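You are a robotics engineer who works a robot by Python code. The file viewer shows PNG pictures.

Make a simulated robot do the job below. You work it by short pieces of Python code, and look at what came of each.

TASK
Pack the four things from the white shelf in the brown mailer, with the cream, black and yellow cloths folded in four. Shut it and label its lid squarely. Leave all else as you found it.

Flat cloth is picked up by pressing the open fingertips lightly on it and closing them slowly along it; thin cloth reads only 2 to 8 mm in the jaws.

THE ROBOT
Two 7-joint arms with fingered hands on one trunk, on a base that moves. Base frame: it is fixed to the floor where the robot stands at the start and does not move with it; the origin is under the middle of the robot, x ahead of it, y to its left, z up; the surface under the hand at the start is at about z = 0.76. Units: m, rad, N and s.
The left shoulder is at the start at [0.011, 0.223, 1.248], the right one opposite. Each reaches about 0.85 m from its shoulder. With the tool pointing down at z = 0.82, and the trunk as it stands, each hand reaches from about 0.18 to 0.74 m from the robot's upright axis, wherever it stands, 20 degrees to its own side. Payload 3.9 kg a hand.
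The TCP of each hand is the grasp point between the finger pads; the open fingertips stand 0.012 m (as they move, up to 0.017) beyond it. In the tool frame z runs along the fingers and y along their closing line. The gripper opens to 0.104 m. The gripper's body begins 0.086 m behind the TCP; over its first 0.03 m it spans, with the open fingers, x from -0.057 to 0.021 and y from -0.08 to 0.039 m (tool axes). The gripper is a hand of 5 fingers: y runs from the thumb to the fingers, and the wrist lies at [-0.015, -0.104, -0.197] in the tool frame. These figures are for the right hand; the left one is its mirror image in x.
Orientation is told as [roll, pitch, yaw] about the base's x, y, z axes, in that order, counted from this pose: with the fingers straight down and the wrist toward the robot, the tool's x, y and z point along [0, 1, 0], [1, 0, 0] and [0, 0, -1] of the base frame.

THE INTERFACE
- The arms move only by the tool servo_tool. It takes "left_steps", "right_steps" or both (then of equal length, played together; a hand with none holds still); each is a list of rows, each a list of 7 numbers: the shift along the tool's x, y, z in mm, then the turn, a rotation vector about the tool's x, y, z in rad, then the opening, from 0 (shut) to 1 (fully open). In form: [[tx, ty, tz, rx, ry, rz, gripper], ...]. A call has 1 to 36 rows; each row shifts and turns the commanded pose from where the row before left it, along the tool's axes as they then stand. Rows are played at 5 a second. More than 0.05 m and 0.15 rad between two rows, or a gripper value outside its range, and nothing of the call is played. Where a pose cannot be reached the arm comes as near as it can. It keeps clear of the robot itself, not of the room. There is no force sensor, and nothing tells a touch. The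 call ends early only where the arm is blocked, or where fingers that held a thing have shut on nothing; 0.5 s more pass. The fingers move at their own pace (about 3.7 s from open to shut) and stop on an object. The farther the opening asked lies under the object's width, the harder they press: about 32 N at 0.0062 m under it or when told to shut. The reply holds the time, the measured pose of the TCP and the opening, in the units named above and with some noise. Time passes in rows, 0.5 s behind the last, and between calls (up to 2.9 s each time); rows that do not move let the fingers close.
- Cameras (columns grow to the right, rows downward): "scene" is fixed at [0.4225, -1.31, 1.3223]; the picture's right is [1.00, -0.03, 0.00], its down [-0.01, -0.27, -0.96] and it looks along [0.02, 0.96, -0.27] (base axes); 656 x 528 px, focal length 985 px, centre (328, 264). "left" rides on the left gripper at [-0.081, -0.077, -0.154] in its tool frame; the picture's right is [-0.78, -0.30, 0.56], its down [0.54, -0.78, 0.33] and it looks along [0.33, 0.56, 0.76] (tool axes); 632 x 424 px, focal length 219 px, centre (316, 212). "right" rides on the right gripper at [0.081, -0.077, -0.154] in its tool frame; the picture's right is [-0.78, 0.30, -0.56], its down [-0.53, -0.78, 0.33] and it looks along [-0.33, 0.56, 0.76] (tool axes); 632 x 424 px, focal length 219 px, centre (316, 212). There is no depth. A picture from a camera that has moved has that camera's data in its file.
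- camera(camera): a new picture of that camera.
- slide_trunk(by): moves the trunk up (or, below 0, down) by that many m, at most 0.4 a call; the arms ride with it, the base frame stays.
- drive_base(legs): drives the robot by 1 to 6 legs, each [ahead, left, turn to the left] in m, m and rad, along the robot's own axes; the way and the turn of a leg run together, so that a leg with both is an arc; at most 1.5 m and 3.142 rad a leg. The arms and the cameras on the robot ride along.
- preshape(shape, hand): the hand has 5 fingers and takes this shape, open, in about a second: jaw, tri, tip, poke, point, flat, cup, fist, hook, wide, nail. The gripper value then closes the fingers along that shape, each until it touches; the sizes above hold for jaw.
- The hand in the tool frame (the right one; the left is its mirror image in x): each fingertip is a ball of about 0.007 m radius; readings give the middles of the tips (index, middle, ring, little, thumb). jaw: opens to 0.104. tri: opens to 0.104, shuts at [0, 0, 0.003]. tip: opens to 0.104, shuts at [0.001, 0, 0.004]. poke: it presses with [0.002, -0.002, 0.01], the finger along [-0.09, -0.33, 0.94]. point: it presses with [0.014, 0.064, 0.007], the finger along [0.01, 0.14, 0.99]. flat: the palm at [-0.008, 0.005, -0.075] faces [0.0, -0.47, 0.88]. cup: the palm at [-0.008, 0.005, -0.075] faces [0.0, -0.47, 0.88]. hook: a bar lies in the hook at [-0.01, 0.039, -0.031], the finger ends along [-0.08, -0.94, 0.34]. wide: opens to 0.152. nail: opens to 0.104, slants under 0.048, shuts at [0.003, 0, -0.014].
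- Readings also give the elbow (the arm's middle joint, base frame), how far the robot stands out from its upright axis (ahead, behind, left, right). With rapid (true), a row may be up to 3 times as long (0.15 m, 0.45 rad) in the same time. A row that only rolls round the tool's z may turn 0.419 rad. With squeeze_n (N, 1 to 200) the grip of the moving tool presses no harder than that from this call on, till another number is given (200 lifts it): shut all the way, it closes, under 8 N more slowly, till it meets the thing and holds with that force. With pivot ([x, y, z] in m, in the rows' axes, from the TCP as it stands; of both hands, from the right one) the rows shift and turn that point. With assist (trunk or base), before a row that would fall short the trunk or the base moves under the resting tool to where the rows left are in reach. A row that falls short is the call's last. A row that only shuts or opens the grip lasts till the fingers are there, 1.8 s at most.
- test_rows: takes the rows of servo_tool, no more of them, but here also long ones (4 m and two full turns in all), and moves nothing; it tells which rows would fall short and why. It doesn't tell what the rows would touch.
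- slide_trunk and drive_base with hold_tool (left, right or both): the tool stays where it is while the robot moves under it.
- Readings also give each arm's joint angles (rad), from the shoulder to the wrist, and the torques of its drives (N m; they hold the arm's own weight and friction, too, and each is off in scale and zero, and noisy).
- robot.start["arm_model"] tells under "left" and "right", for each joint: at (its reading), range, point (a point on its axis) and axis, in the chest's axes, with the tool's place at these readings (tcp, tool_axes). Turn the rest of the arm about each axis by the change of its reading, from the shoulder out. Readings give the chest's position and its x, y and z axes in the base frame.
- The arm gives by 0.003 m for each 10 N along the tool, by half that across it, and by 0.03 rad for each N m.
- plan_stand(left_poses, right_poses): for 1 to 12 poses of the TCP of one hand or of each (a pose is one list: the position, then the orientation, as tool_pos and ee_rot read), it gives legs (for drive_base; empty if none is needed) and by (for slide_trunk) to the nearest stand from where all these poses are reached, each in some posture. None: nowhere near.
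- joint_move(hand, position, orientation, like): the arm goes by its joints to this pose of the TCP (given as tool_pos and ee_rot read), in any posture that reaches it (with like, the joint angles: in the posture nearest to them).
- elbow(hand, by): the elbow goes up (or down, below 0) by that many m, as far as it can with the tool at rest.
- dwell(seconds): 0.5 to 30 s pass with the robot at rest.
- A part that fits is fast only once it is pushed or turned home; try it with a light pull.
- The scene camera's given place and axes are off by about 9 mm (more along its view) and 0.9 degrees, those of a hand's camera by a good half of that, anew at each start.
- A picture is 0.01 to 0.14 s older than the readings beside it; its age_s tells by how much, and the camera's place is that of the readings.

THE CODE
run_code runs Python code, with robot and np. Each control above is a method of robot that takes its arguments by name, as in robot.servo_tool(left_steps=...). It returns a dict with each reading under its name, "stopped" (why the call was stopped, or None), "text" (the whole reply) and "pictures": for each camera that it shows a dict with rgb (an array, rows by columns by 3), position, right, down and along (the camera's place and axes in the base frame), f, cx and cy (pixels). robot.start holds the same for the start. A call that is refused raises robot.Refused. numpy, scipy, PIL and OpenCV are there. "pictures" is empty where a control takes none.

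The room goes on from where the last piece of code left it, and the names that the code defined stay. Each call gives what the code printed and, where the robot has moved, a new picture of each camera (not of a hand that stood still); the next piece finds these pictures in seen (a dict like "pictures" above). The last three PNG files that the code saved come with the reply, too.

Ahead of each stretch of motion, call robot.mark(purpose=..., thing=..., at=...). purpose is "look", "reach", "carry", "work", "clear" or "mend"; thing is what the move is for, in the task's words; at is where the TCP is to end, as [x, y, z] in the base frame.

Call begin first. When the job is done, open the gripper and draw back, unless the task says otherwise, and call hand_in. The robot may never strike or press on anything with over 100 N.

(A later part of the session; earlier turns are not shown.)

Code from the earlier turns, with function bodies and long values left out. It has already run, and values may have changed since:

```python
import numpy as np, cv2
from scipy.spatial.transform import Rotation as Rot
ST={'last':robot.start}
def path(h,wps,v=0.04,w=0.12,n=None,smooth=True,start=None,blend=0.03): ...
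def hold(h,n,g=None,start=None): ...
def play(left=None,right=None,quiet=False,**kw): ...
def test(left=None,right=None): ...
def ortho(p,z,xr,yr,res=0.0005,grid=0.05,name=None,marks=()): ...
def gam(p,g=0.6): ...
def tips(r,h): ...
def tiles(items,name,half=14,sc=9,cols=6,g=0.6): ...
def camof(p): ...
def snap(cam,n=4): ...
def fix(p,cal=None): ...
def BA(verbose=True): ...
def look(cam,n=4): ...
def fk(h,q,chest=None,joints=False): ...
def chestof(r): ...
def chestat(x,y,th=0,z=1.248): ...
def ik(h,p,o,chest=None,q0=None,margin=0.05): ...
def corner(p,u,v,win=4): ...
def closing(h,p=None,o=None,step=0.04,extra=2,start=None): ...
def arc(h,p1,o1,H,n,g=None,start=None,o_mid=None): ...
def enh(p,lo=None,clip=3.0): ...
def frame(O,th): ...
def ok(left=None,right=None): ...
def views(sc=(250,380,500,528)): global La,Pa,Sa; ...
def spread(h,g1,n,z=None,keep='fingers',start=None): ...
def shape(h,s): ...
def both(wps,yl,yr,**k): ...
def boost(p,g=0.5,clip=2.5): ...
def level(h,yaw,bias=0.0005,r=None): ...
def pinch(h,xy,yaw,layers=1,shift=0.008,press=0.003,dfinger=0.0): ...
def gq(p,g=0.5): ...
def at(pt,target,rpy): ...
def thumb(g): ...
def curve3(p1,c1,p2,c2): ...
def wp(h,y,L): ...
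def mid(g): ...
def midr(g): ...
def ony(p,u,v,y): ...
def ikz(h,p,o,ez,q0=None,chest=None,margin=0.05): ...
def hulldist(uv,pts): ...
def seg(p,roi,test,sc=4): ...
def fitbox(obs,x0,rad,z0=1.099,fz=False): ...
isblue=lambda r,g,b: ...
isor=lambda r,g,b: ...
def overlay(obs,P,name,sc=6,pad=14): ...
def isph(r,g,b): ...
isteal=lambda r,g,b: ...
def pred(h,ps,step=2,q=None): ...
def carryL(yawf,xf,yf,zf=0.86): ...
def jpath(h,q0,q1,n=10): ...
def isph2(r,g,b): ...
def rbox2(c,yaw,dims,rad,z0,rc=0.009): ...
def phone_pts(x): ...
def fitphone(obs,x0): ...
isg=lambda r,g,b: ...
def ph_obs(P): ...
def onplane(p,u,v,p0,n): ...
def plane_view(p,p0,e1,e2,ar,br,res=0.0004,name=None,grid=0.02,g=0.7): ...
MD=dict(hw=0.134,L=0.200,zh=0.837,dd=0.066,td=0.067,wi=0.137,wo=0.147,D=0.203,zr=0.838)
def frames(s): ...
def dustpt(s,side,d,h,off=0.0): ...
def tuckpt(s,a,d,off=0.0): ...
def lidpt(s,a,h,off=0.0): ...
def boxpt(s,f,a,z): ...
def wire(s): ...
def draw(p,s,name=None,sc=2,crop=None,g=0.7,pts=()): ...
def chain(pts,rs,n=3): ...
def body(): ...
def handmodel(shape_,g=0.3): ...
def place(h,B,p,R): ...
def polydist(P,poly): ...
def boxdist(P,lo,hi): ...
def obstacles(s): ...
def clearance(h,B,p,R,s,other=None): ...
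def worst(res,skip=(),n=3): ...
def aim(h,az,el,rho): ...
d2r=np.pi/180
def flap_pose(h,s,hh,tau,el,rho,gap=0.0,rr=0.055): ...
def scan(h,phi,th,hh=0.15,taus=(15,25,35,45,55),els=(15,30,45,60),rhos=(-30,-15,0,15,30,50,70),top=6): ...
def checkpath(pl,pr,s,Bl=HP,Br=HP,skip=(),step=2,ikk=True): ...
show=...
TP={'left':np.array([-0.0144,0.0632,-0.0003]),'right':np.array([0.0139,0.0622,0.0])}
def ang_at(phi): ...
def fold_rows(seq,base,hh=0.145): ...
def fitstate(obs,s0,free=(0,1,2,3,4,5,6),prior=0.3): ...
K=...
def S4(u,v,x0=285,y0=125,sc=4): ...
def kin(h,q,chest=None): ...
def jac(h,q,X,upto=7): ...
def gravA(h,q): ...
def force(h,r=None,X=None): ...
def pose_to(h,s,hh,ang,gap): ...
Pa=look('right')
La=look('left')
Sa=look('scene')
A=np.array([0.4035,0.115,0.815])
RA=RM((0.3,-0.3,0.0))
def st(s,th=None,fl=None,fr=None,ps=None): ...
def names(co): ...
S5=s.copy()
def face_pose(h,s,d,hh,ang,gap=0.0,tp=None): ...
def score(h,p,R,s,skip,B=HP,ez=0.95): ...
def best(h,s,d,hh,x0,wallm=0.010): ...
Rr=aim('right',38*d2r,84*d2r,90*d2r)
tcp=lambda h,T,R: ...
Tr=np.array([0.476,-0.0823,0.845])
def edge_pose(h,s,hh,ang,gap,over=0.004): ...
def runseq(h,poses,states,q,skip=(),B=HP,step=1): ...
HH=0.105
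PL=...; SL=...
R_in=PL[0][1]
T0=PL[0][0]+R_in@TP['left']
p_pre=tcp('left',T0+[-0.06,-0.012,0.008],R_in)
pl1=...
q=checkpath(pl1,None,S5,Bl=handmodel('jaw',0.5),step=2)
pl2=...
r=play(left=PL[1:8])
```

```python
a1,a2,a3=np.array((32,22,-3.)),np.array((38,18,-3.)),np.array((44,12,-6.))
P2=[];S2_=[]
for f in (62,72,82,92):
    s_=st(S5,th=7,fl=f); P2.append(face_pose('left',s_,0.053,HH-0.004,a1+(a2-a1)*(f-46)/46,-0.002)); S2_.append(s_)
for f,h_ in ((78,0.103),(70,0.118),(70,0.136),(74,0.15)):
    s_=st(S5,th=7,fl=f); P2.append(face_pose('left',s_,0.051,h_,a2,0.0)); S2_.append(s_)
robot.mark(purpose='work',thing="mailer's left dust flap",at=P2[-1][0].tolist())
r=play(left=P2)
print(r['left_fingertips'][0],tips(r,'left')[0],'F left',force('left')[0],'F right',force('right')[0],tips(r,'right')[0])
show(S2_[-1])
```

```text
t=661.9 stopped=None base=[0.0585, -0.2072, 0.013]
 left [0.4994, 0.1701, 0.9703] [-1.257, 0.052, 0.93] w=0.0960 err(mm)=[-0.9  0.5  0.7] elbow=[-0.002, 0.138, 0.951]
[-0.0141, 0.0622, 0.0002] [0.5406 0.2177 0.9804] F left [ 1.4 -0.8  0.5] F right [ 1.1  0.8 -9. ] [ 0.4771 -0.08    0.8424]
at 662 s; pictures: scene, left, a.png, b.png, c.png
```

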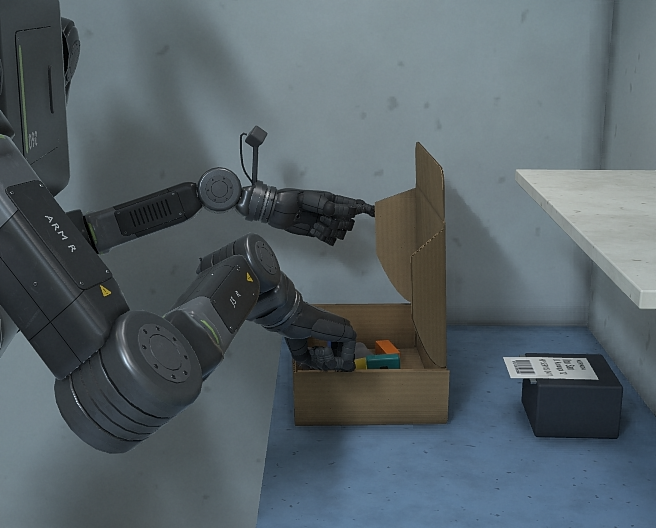

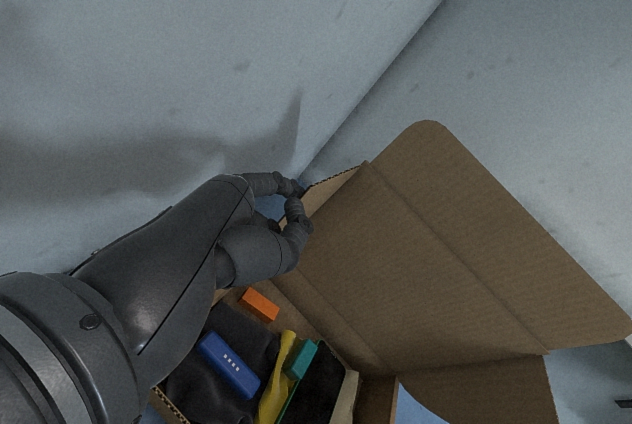

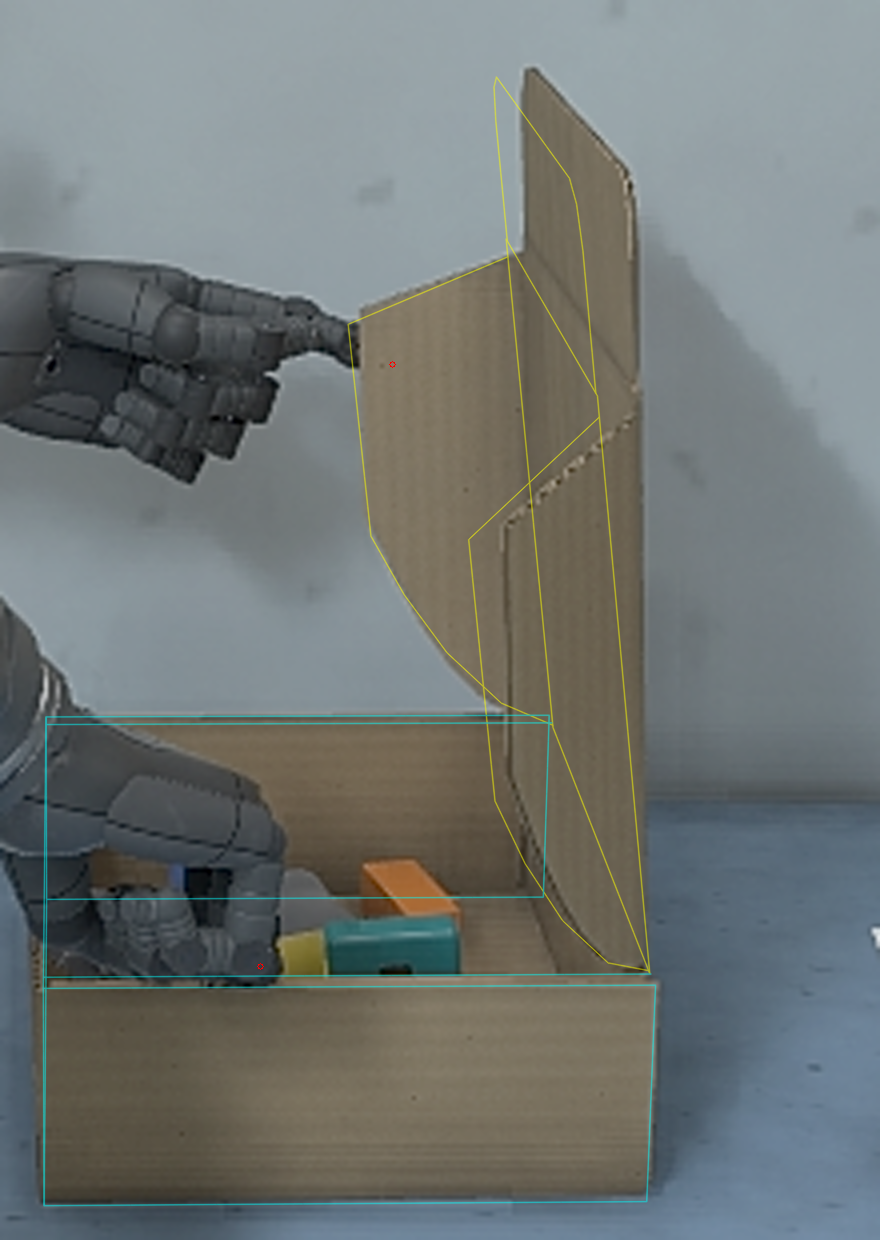

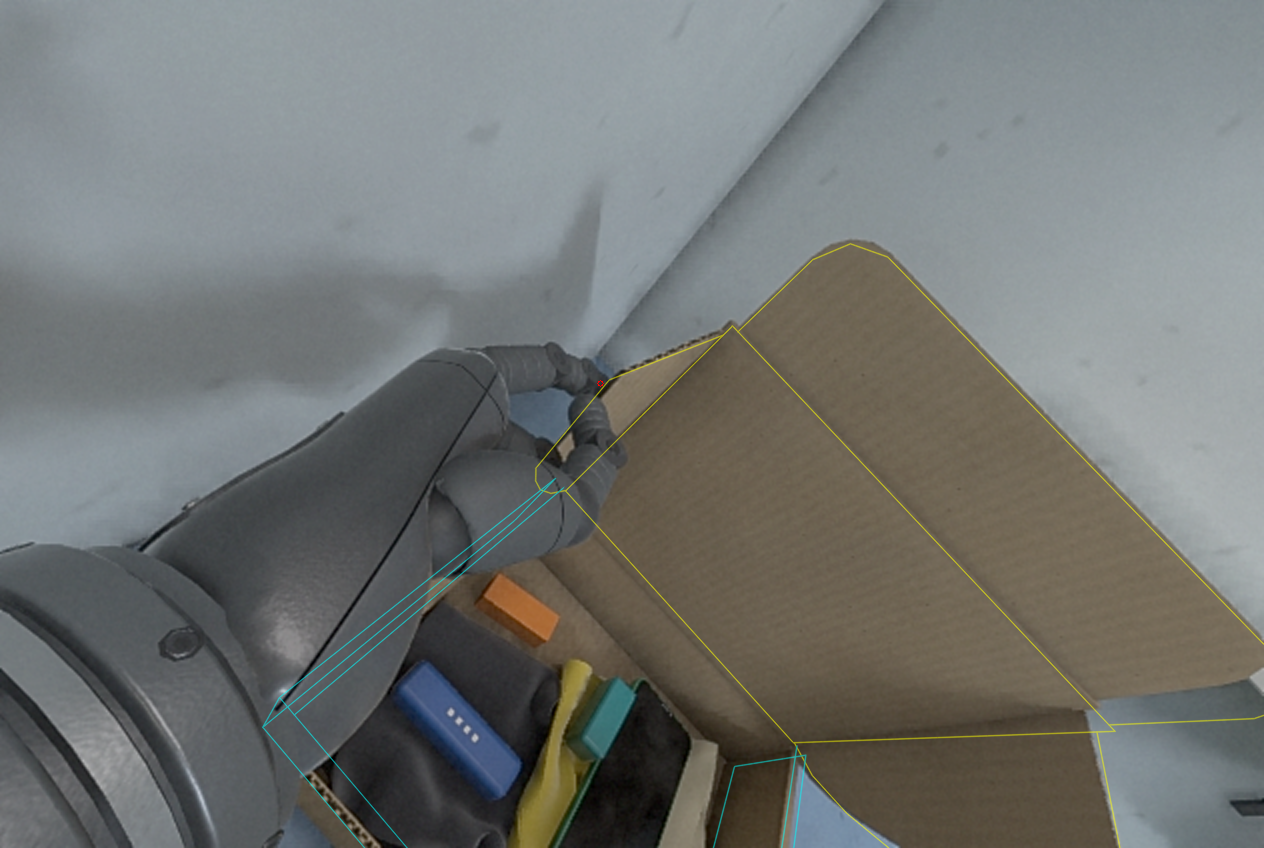

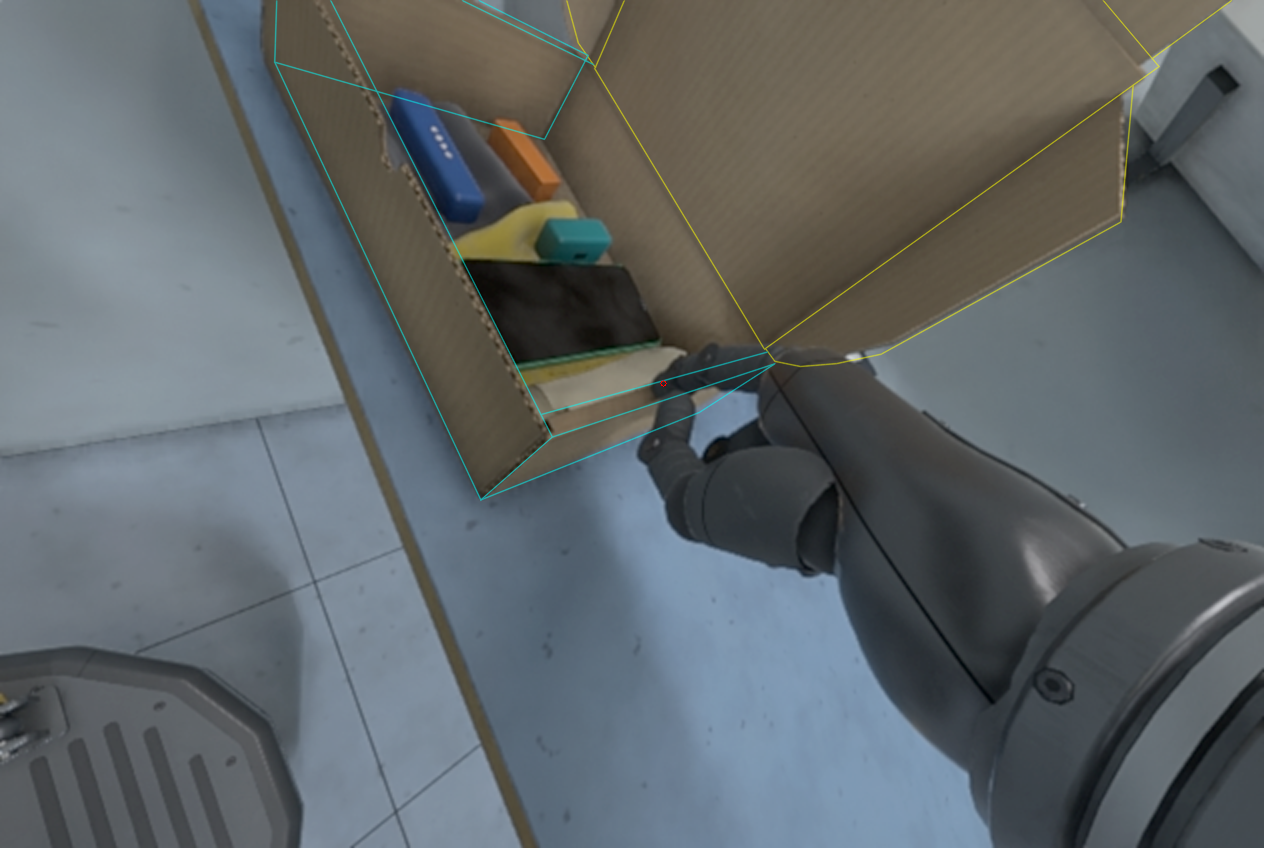

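```python
MD['D']=0.206
obs=[(Sa,K['dRo'],*S4(502,524)),(Sa,K['dRi'],*S4(639,414)),(Sa,K['cR'],*S4(638,388)),(Sa,K['cL'],*S4(524,240)),(Sa,K['dLo'],*S4(360,310)),(Sa,K['dLi'],*S4(524,252)),
     (Sa,K['BRt'],*S4(659,984)),(Sa,K['FRb'],*S4(40,1203)),(Sa,K['BRb'],*S4(650,1200)),
     (La,K['cL'],731/2,321/2),(La,K['dLi'],722/2,330/2),(La,K['cR'],1100/2,706/2),(La,K['hR'],797/2,746/2),
     (Pa,K['dRo'],1121/2,216/2),(Pa,K['cR'],1143/2,69/2),(Pa,K['FRb'],481/2,496/2),(Pa,K['hL'],587/2,68/2)]
S6=fitstate(obs,st(S5,th=3,fl=76),free=(0,1,2,3,4,5))
draw(Sa,S6,'a.png',4,(285,125,505,435)); draw(La,S6,'b.png'); draw(Pa,S6,'c.png')
def flapco(s,sg,T):
    O_=dustpt(s,sg,0,0); M_=np.stack([dustpt(s,sg,1,0)-O_,dustpt(s,sg,0,1)-O_,dustpt(s,sg,0,0,1)-O_],1); return np.round(np.linalg.solve(M_,T-O_),4)
print(flapco(S6,1,tips(r,'left')[0]))
```

```text
state [0.6036 0.0632 0.0243] [ 3.3 72.7 47.8  0. ] res [ 0.1  0.4 -1.7 -0.8 -1.6  0.8 -0.2 -2.1 -0.  -0.   0.   0.2  0.5 -1.   0.5  0.9  0.5 -1.1  2.  -1.3  1.8 -1.2  3.1 -0.8 -6.4 -4.8  5.2 -1.5  7.   0.6 -0.9
  2.5  0.9 -4.5]
[0.0552 0.1466 0.0059]
at 662 s; pictures: a.png, b.png, c.png
```

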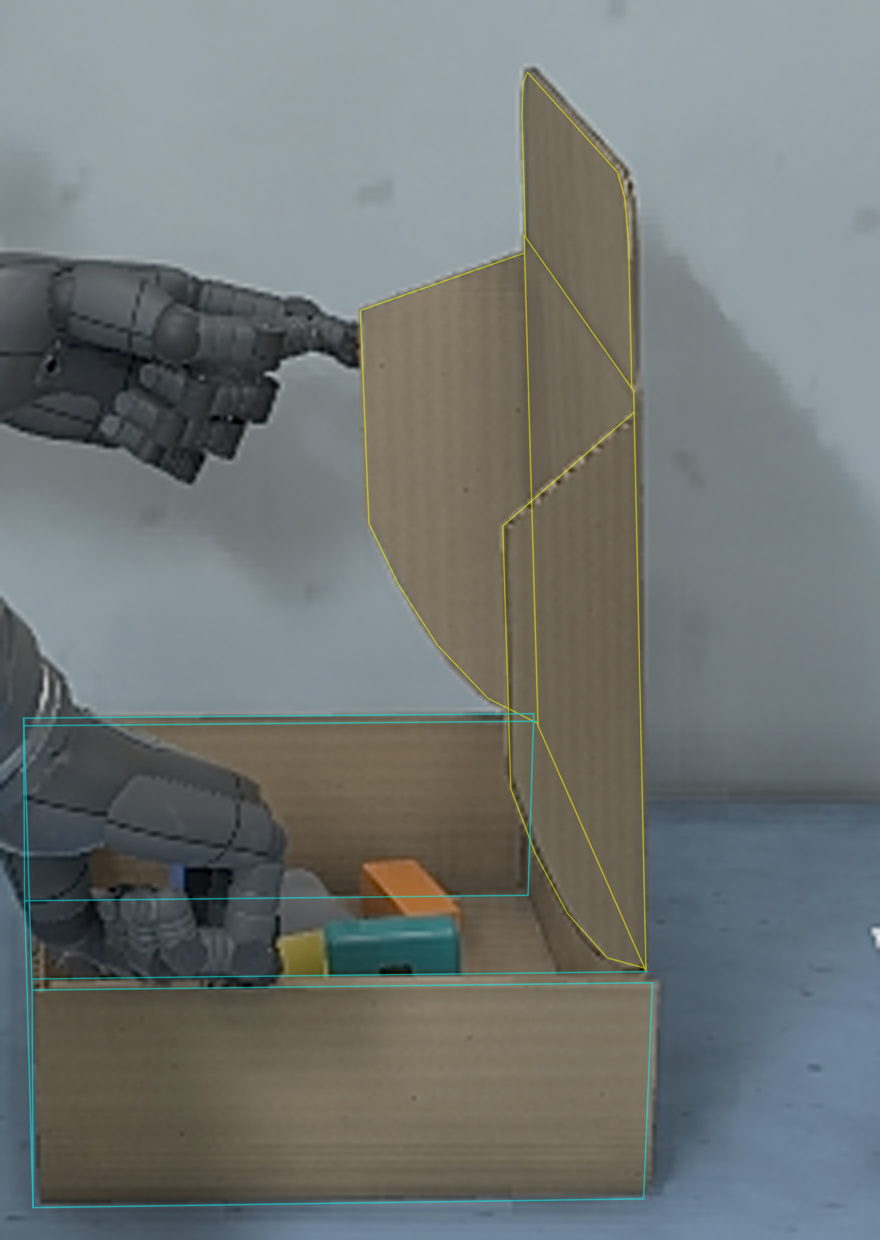

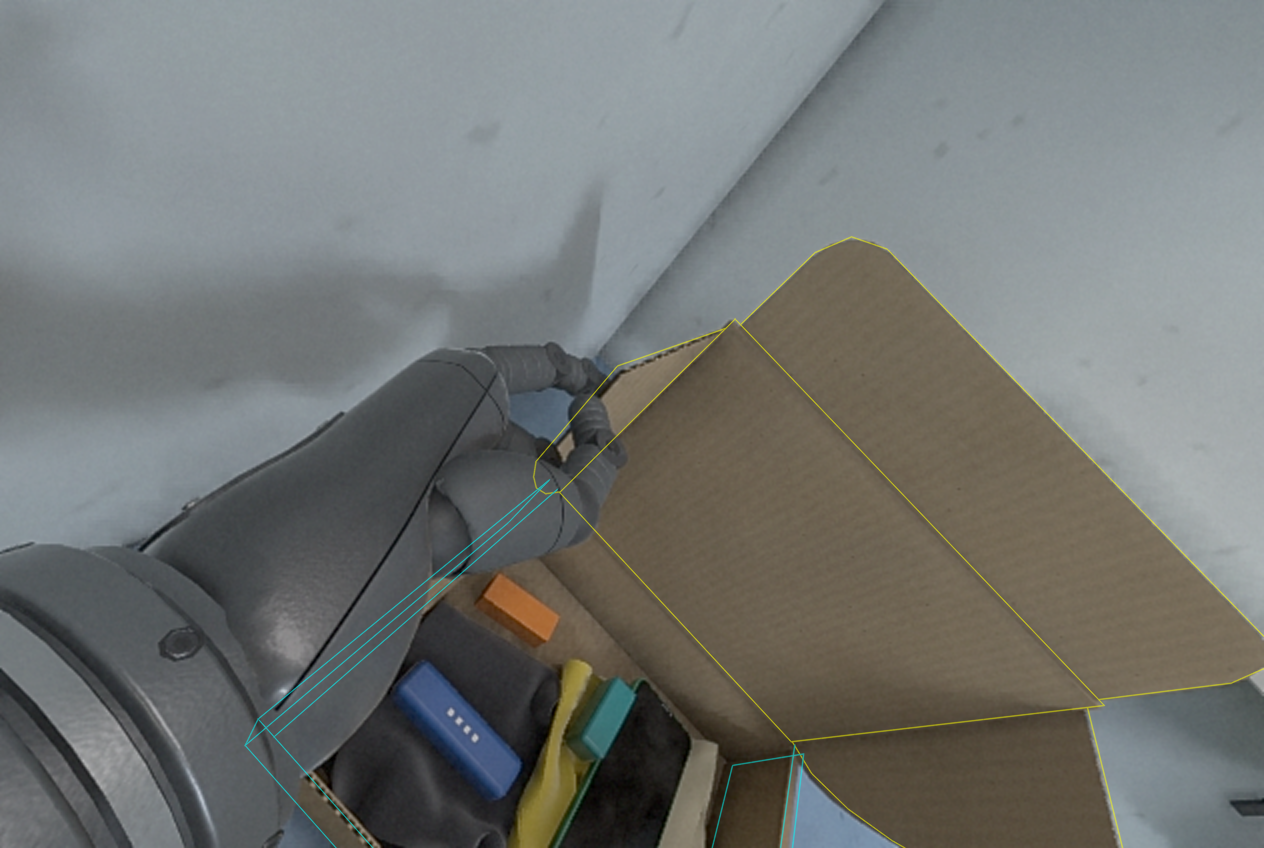

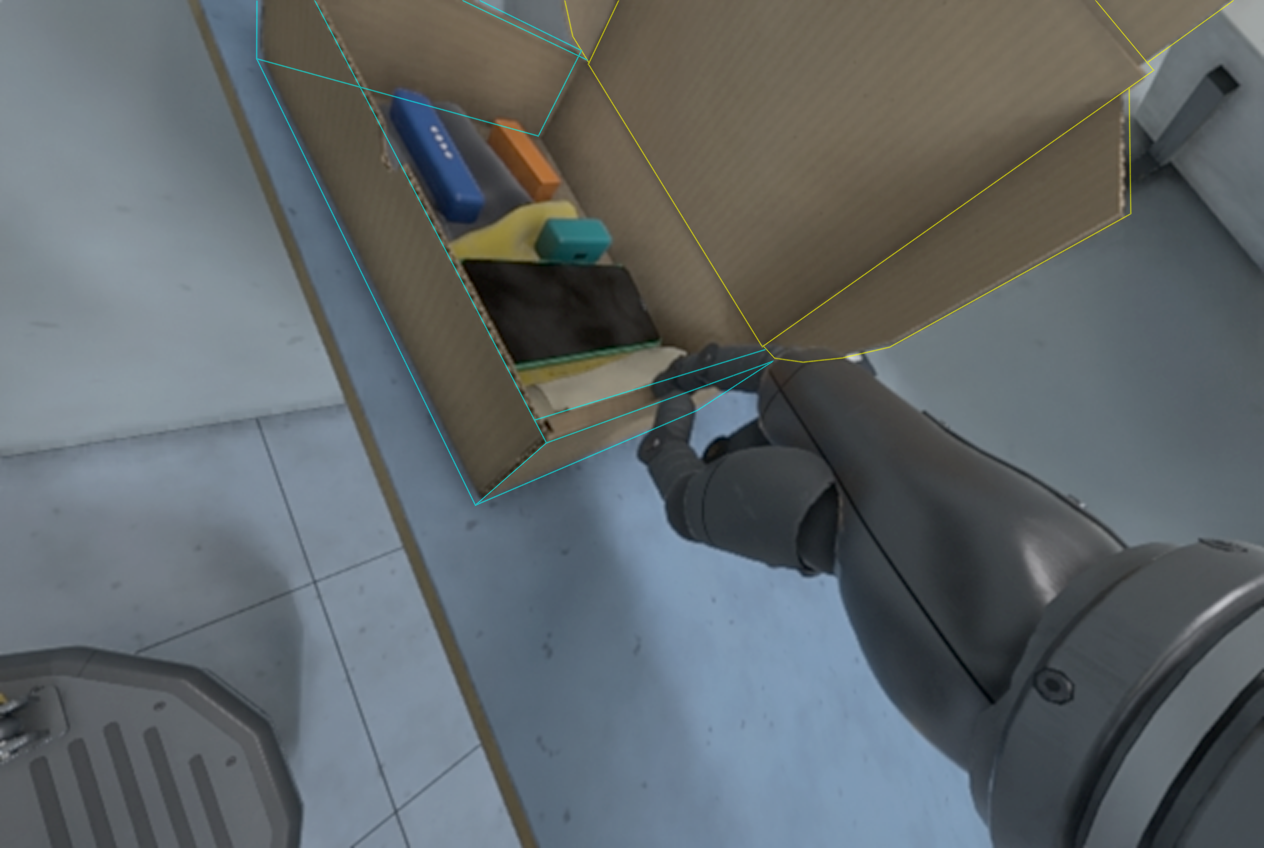

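```python
S6[0]=0.6046; S6[1]=0.0622; S6[4]=76*d2r; MD['D']=0.205
print(flapco(S6,1,tips(r,'left')[0]))
aR=np.array((46,45,80.))
Rf=face_pose('right',S6,0.05,0.148,aR)[1]
pe=edge_pose('right',S6,0.155,aR,0.006,over=0.007); Te=pe[0]+Rf@TP['right']; print(Te,flapco(S6,-1,Te))
Rm=Rot.from_matrix(np.array([Rr,Rr,Rf])).mean().as_matrix()
pr1=path('right',[(tcp('right',Tr+[0.002,-0.002,0.02],Rr),Rr,1.0),(tcp('right',[0.505,-0.125,0.925],Rm),Rm,1.0),(tcp('right',Te+[-0.025,-0.022,-0.003],Rf),Rf,1.0),pe],v=0.035,w=0.13,blend=0.015)
SR1=[S6]*len(pr1)
for f in (52,60,68,76):
    s_=st(S6,fr=f); pr1.append(face_pose('right',s_,0.05,0.148,aR,-0.001)); SR1.append(s_)
qR=runseq('right',pr1,SR1,ST['last']['right_joint angles'])
TH=[4,7,13,20,27,34,41,47,53,57]; FF=[84,93,97,98,99,100,100,100,100,100]
PLd=[];PRd=[];SD=[]
for t,f in zip(TH,FF):
    s_=st(S6,th=t,fl=f,fr=f); SD.append(s_); u=(t-4)/53
    PLd.append(face_pose('left',s_,0.054,0.147,a2+(a3-a2)*u,-0.002)); PRd.append(face_pose('right',s_,0.05,0.148,aR+np.array([8,-8,0])*u,-0.002))
print('down'); runseq('right',PRd,SD,qR,skip=[('tip','dR')]); runseq('left',PLd,SD,ST['last']['left_joint angles'],skip=[('tip','dL')])
```

```text
[0.0559 0.1466 0.0098]
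[ 0.5744 -0.1175  0.9818] [0.0496 0.1466 0.0156]
0 [ 0.477 -0.083  0.849] tip-sideR 4 tip-sideR2 4 index-sideR2 25  [ 0.27 -0.51  1.01] [ 0.69  0.32 -1.32  1.84  0.24 -1.13  0.79]
1 [ 0.483 -0.092  0.876] tip-sideR2 31 tip-sideR 33 index-sideR2 53  [ 0.28 -0.53  1.01] [ 0.71  0.36 -1.3   1.91  0.25 -1.13  0.79]
2 [ 0.497 -0.112  0.906] tip-dR 52 index-dR 54 tip-sideR2 66  [ 0.27 -0.56  1.02] [ 0.69  0.46 -1.25  1.98  0.22 -1.03  0.8 ]
3 [ 0.51  -0.126  0.931] tip-dR 37 index-dR 44 thumb-dR 74  [ 0.25 -0.58  1.02] [ 0.66  0.53 -1.21  2.01  0.17 -0.9   0.83]
4 [ 0.522 -0.129  0.946] tip-dR 25 index-dR 35 thumb-dR 64  [ 0.24 -0.59  1.01] [ 0.6   0.55 -1.16  1.99  0.07 -0.74  0.86]
5 [ 0.534 -0.133  0.961] tip-dR 15 index-dR 29 thumb-dR 56  [ 0.22 -0.59  1.  ] [ 0.52  0.55 -1.08  1.95 -0.04 -0.58  0.9 ]
6 [ 0.546 -0.138  0.975] tip-dR 11 index-dR 26 thumb-dR 50  [ 0.2  -0.58  0.99] [ 0.44  0.52 -0.99  1.89 -0.14 -0.42  0.92]
7 [ 0.563 -0.127  0.98 ] tip-dR 5 index-dR 11 thumb-dR 31  [ 0.21 -0.56  0.98] [ 0.45  0.47 -0.97  1.82 -0.16 -0.37  0.93]
8 [ 0.574 -0.117  0.982] index-dR 5 tip-dR 5 thumb-dR 17  [ 0.22 -0.55  0.98] [ 0.49  0.44 -0.98  1.77 -0.15 -0.37  0.93]
9 [ 0.566 -0.111  0.983] tip-dR -2 index-dR -1 thumb-dR 17  [ 0.22 -0.55  0.98] [ 0.47  0.42 -0.98  1.79 -0.17 -0.39  0.92]
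10 [ 0.561 -0.106  0.983] tip-dR -2 index-dR 2 thumb-dR 18  [ 0.21 -0.54  0.98] [ 0.46  0.41 -0.98  1.8  -0.18 -0.4   0.92]
11 [ 0.557 -0.1    0.982] tip-dR -2 index-dR 4 thumb-dR 20  [ 0.21 -0.54  0.97] [ 0.45  0.4  -0.98  1.81 -0.2  -0.41  0.91]
12 [ 0.554 -0.094  0.982] tip-dR -2 index-dR 6 thumb-dR 22  [ 0.21 -0.54  0.97] [ 0.44  0.38 -0.98  1.81 -0.21 -0.43  0.91]
down
0 [ 0.549 -0.086  0.981] index-dR 7 thumb-dR 24 tip-lid 43  [ 0.21 -0.53  0.97] [ 0.43  0.36 -0.98  1.81 -0.23 -0.44  0.91]
1 [ 0.54  -0.079  0.978] index-dR 9 thumb-dR 27 tip-lid 43  [ 0.2  -0.52  0.96] [ 0.4   0.34 -0.98  1.81 -0.26 -0.43  0.91]
2 [ 0.525 -0.076  0.97 ] index-dR 10 thumb-dR 28 tip-lid 43  [ 0.19 -0.52  0.96] [ 0.35  0.33 -0.97  1.81 -0.3  -0.38  0.9 ]
3 [ 0.51  -0.075  0.959] index-dR 11 thumb-dR 28 tip-lid 43  [ 0.17 -0.52  0.95] [ 0.29  0.33 -0.95  1.81 -0.35 -0.32  0.9 ]
4 [ 0.496 -0.075  0.946] index-dR 11 thumb-dR 28 tip-lid 43  [ 0.15 -0.52  0.94] [ 0.22  0.32 -0.92  1.79 -0.4  -0.24  0.9 ]
5 [ 0.483 -0.074  0.931] index-dR 11 thumb-dR 29 tip-lid 43  [ 0.13 -0.51  0.94] [ 0.16  0.3  -0.89  1.76 -0.44 -0.15  0.88]
6 [ 0.473 -0.074  0.915] index-dR 11 thumb-dR 28 tip-lid 43  [ 0.11 -0.51  0.93] [ 0.1   0.28 -0.85  1.71 -0.47 -0.06  0.86]
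7 [ 0.465 -0.074  0.901] index-dR 11 thumb-dR 28 index-lid 42  [ 0.1  -0.5   0.93] [ 0.06  0.26 -0.81  1.66 -0.48  0.03  0.84]
8 [ 0.459 -0.075  0.886] index-dR 11 thumb-dR 28 thumb-sideR2 33  [ 0.09 -0.49  0.93] [ 0.03  0.23 -0.78  1.6  -0.49  0.12  0.82]
9 [ 0.456 -0.075  0.875] index-dR 11 thumb-sideR2 25 thumb-front 26  [ 0.09 -0.49  0.92] [ 0.02  0.21 -0.76  1.55 -0.5   0.19  0.8 ]
0 [0.538 0.208 0.98 ] index-dL 7 thumb-dL 16 curled-dL 35  [-0.    0.12  0.94] [-0.28  0.31  0.4   2.07  0.68 -0.62  1.14]
1 [0.529 0.2   0.976] index-dL 10 thumb-dL 16 curled-dL 36  [-0.01  0.12  0.94] [-0.31  0.29  0.4   2.09  0.68 -0.6   1.14]
2 [0.515 0.195 0.968] index-dL 10 thumb-dL 15 curled-dL 37  [-0.03  0.12  0.95] [-0.37  0.29  0.39  2.1   0.73 -0.55  1.11]
3 [0.5   0.194 0.956] index-dL 11 thumb-dL 12 curled-dL 36  [-0.05  0.12  0.96] [-0.44  0.32  0.38  2.09  0.8  -0.46  1.08]
4 [0.486 0.193 0.943] thumb-dL 10 index-dL 11 curled-dL 34  [-0.07  0.14  0.97] [-0.52  0.36  0.36  2.07  0.88 -0.37  1.05]
5 [0.474 0.192 0.928] thumb-dL 9 index-dL 11 curled-dL 32  [-0.08  0.15  0.99] [-0.58  0.42  0.32  2.04  0.96 -0.25  1.02]
6 [0.464 0.191 0.912] thumb-dL 7 index-dL 11 curled-sideL 26  [-0.09  0.18  1.01] [-0.64  0.51  0.25  1.99  1.02 -0.1   1.03]
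7 [0.457 0.191 0.897] thumb-dL 7 index-dL 11 curled-sideL 14  [-0.09  0.2   1.03] [-0.67  0.6   0.17  1.95  1.04  0.04  1.07]
8 [0.451 0.191 0.882] thumb-dL 7 curled-sideL 9 curled-sideL2 9  [-0.08  0.22  1.04] [-0.68  0.68  0.09  1.89  1.03  0.15  1.13]
9 [0.448 0.191 0.871] curled-sideL 6 curled-front 7 thumb-dL 7  [-0.08  0.23  1.04] [-0.68  0.72  0.04  1.85  1.02  0.22  1.17]
at 662 s; pictures: none, as the robot has not moved
```

```python
robot.mark(purpose='reach',thing="mailer's right dust flap",at=pr1[8][0].tolist())
r=play(right=pr1[:9],quiet=True)
robot.mark(purpose='work',thing="mailer's dust flaps",at=PRd[1][0].tolist())
r=play(right=pr1[9:]+PRd[:2],left=hold('left',4)+PLd[:2])
for h in ('left','right'): print(h,r[h+'_fingertips'][0],tips(r,h)[0],force(h)[0],flapco(SD[1],1 if h=='left' else -1,tips(r,h)[0]))
show(SD[1])
```

```text
t=666.6 stopped=None base=[0.0585, -0.2072, 0.013]
 left [0.4885, 0.1512, 0.9663] [-1.26, 0.056, 0.946] w=0.0000 err(mm)=[-0.1  0.9  0.5] elbow=[-0.013, 0.114, 0.944]
 right [0.511, -0.115, 0.9335] [0.18, -0.784, 0.583] w=0.0960 err(mm)=[-1.2 -1.2  1.1] elbow=[0.205, -0.529, 0.965]
left [-0.0131, 0.0642, -0.0017] [0.5284 0.2024 0.9757] [ 0.6 -1.9  0.6] [0.0549 0.1465 0.0109]
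right [0.0132, 0.0615, 0.0004] [ 0.539  -0.0809  0.9783] [-0.8  1.1  1.5] [0.0509 0.1487 0.0101]
at 667 s; pictures: scene, right, left, a.png, b.png, c.png
```

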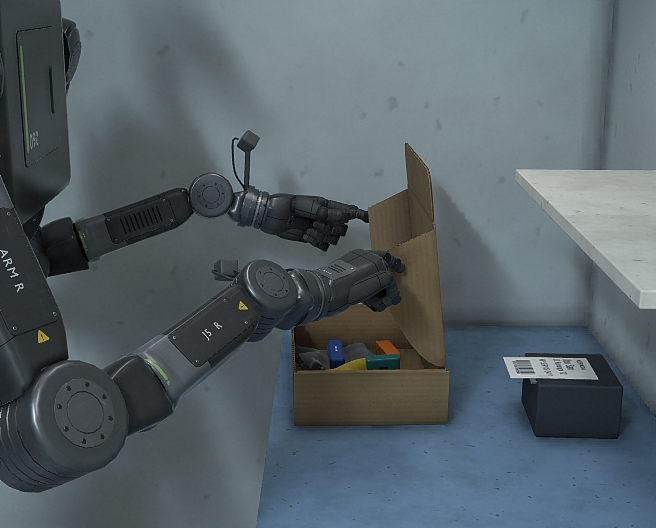

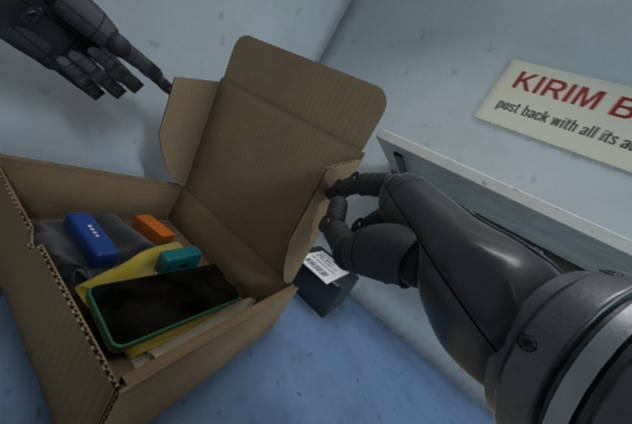

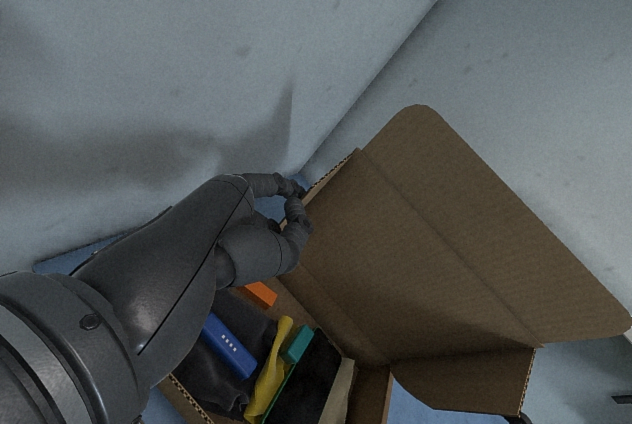

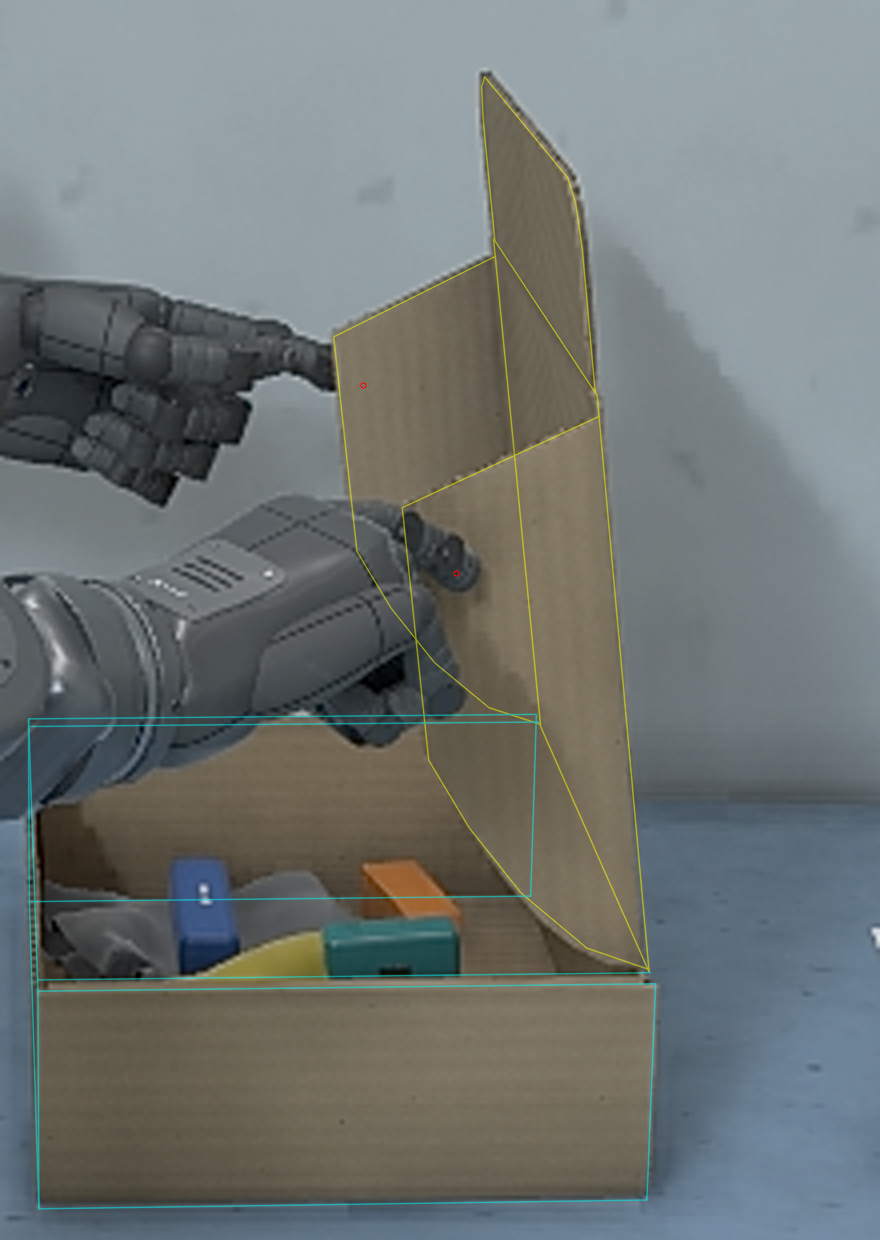

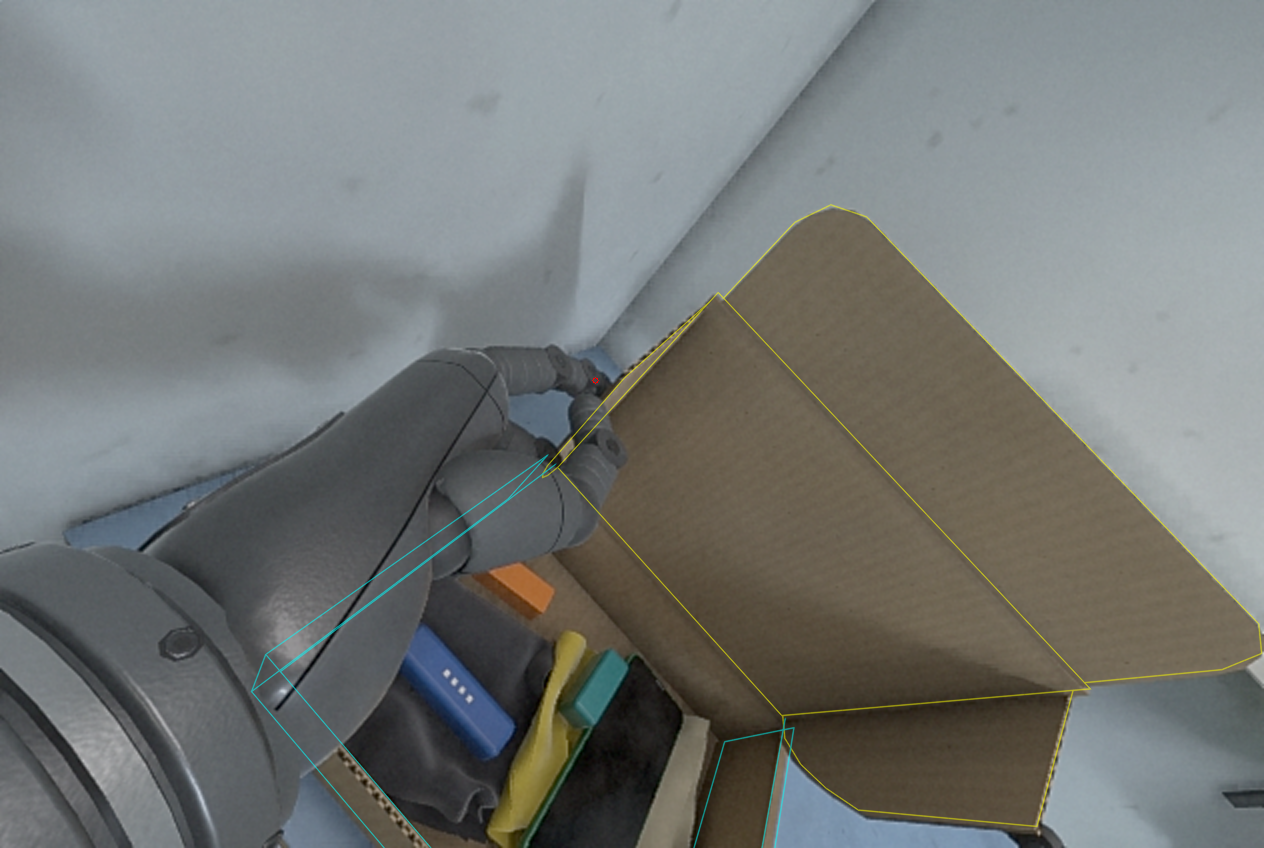

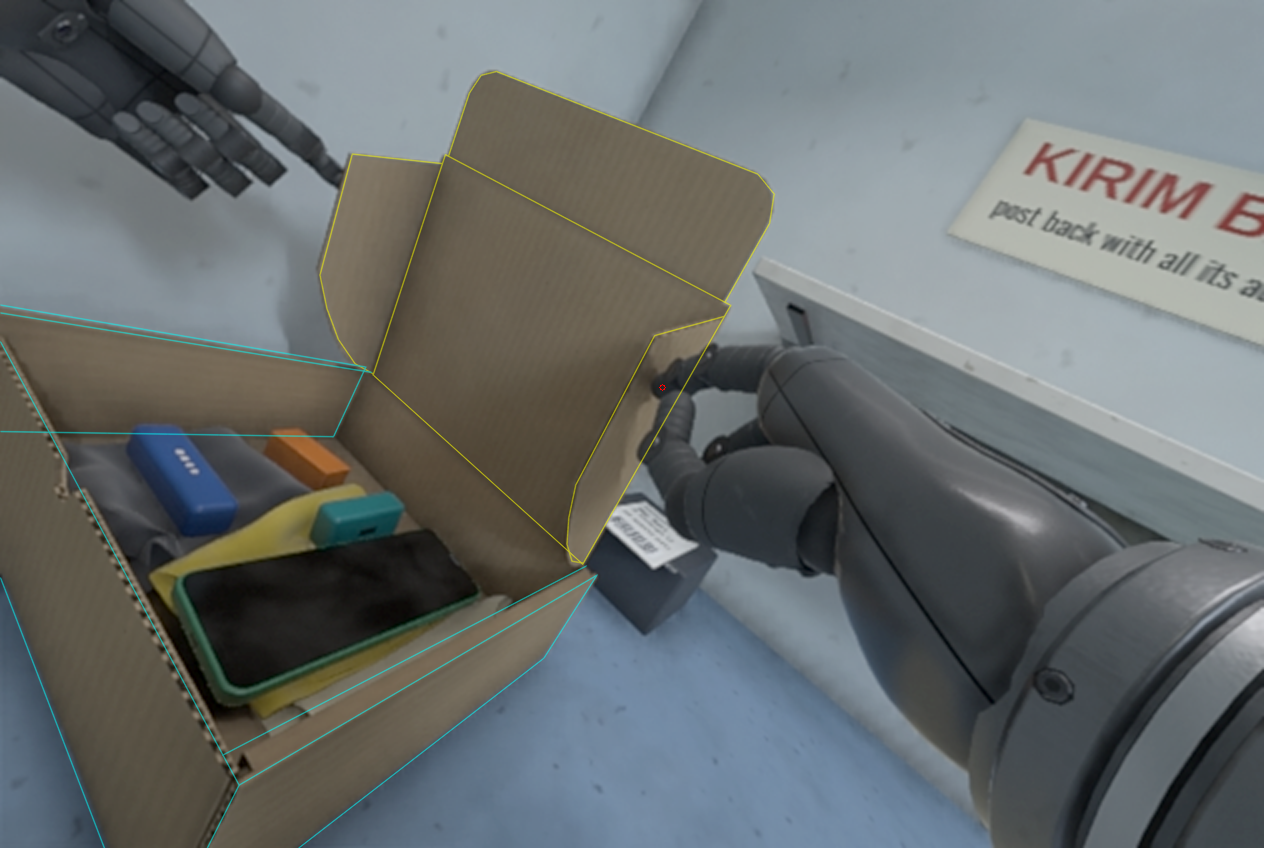

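```python
robot.mark(purpose='work',thing="mailer's lid",at=PRd[5][0].tolist())
r=play(right=PRd[2:6],left=PLd[2:6])
for h in ('left','right'): print(h,r[h+'_fingertips'][0],tips(r,h)[0],force(h)[0],flapco(SD[5],1 if h=='left' else -1,tips(r,h)[0]))
show(SD[5])
```

```text
t=669.0 stopped=None base=[0.0585, -0.2072, 0.013]
 left [0.4308, 0.1433, 0.9202] [-1.312, 0.08, 0.892] w=0.0960 err(mm)=[-0.4 -0.4  0.8] elbow=[-0.083, 0.149, 0.987]
 right [0.4596, -0.1083, 0.8842] [0.197, -0.845, 0.641] w=0.0960 err(mm)=[-0.3 -0.   1.2] elbow=[0.135, -0.517, 0.938]
left [-0.0133, 0.0617, -0.0005] [0.4723 0.1901 0.9282] [-1.8  1.6 -0.2] [0.0557 0.1478 0.0069]
right [0.0138, 0.0615, -0.0012] [ 0.482  -0.075   0.9328] [ 0.9 -0.1  0.8] [0.05   0.1498 0.009 ]
at 669 s; pictures: scene, right, left, a.png, b.png, c.png
```

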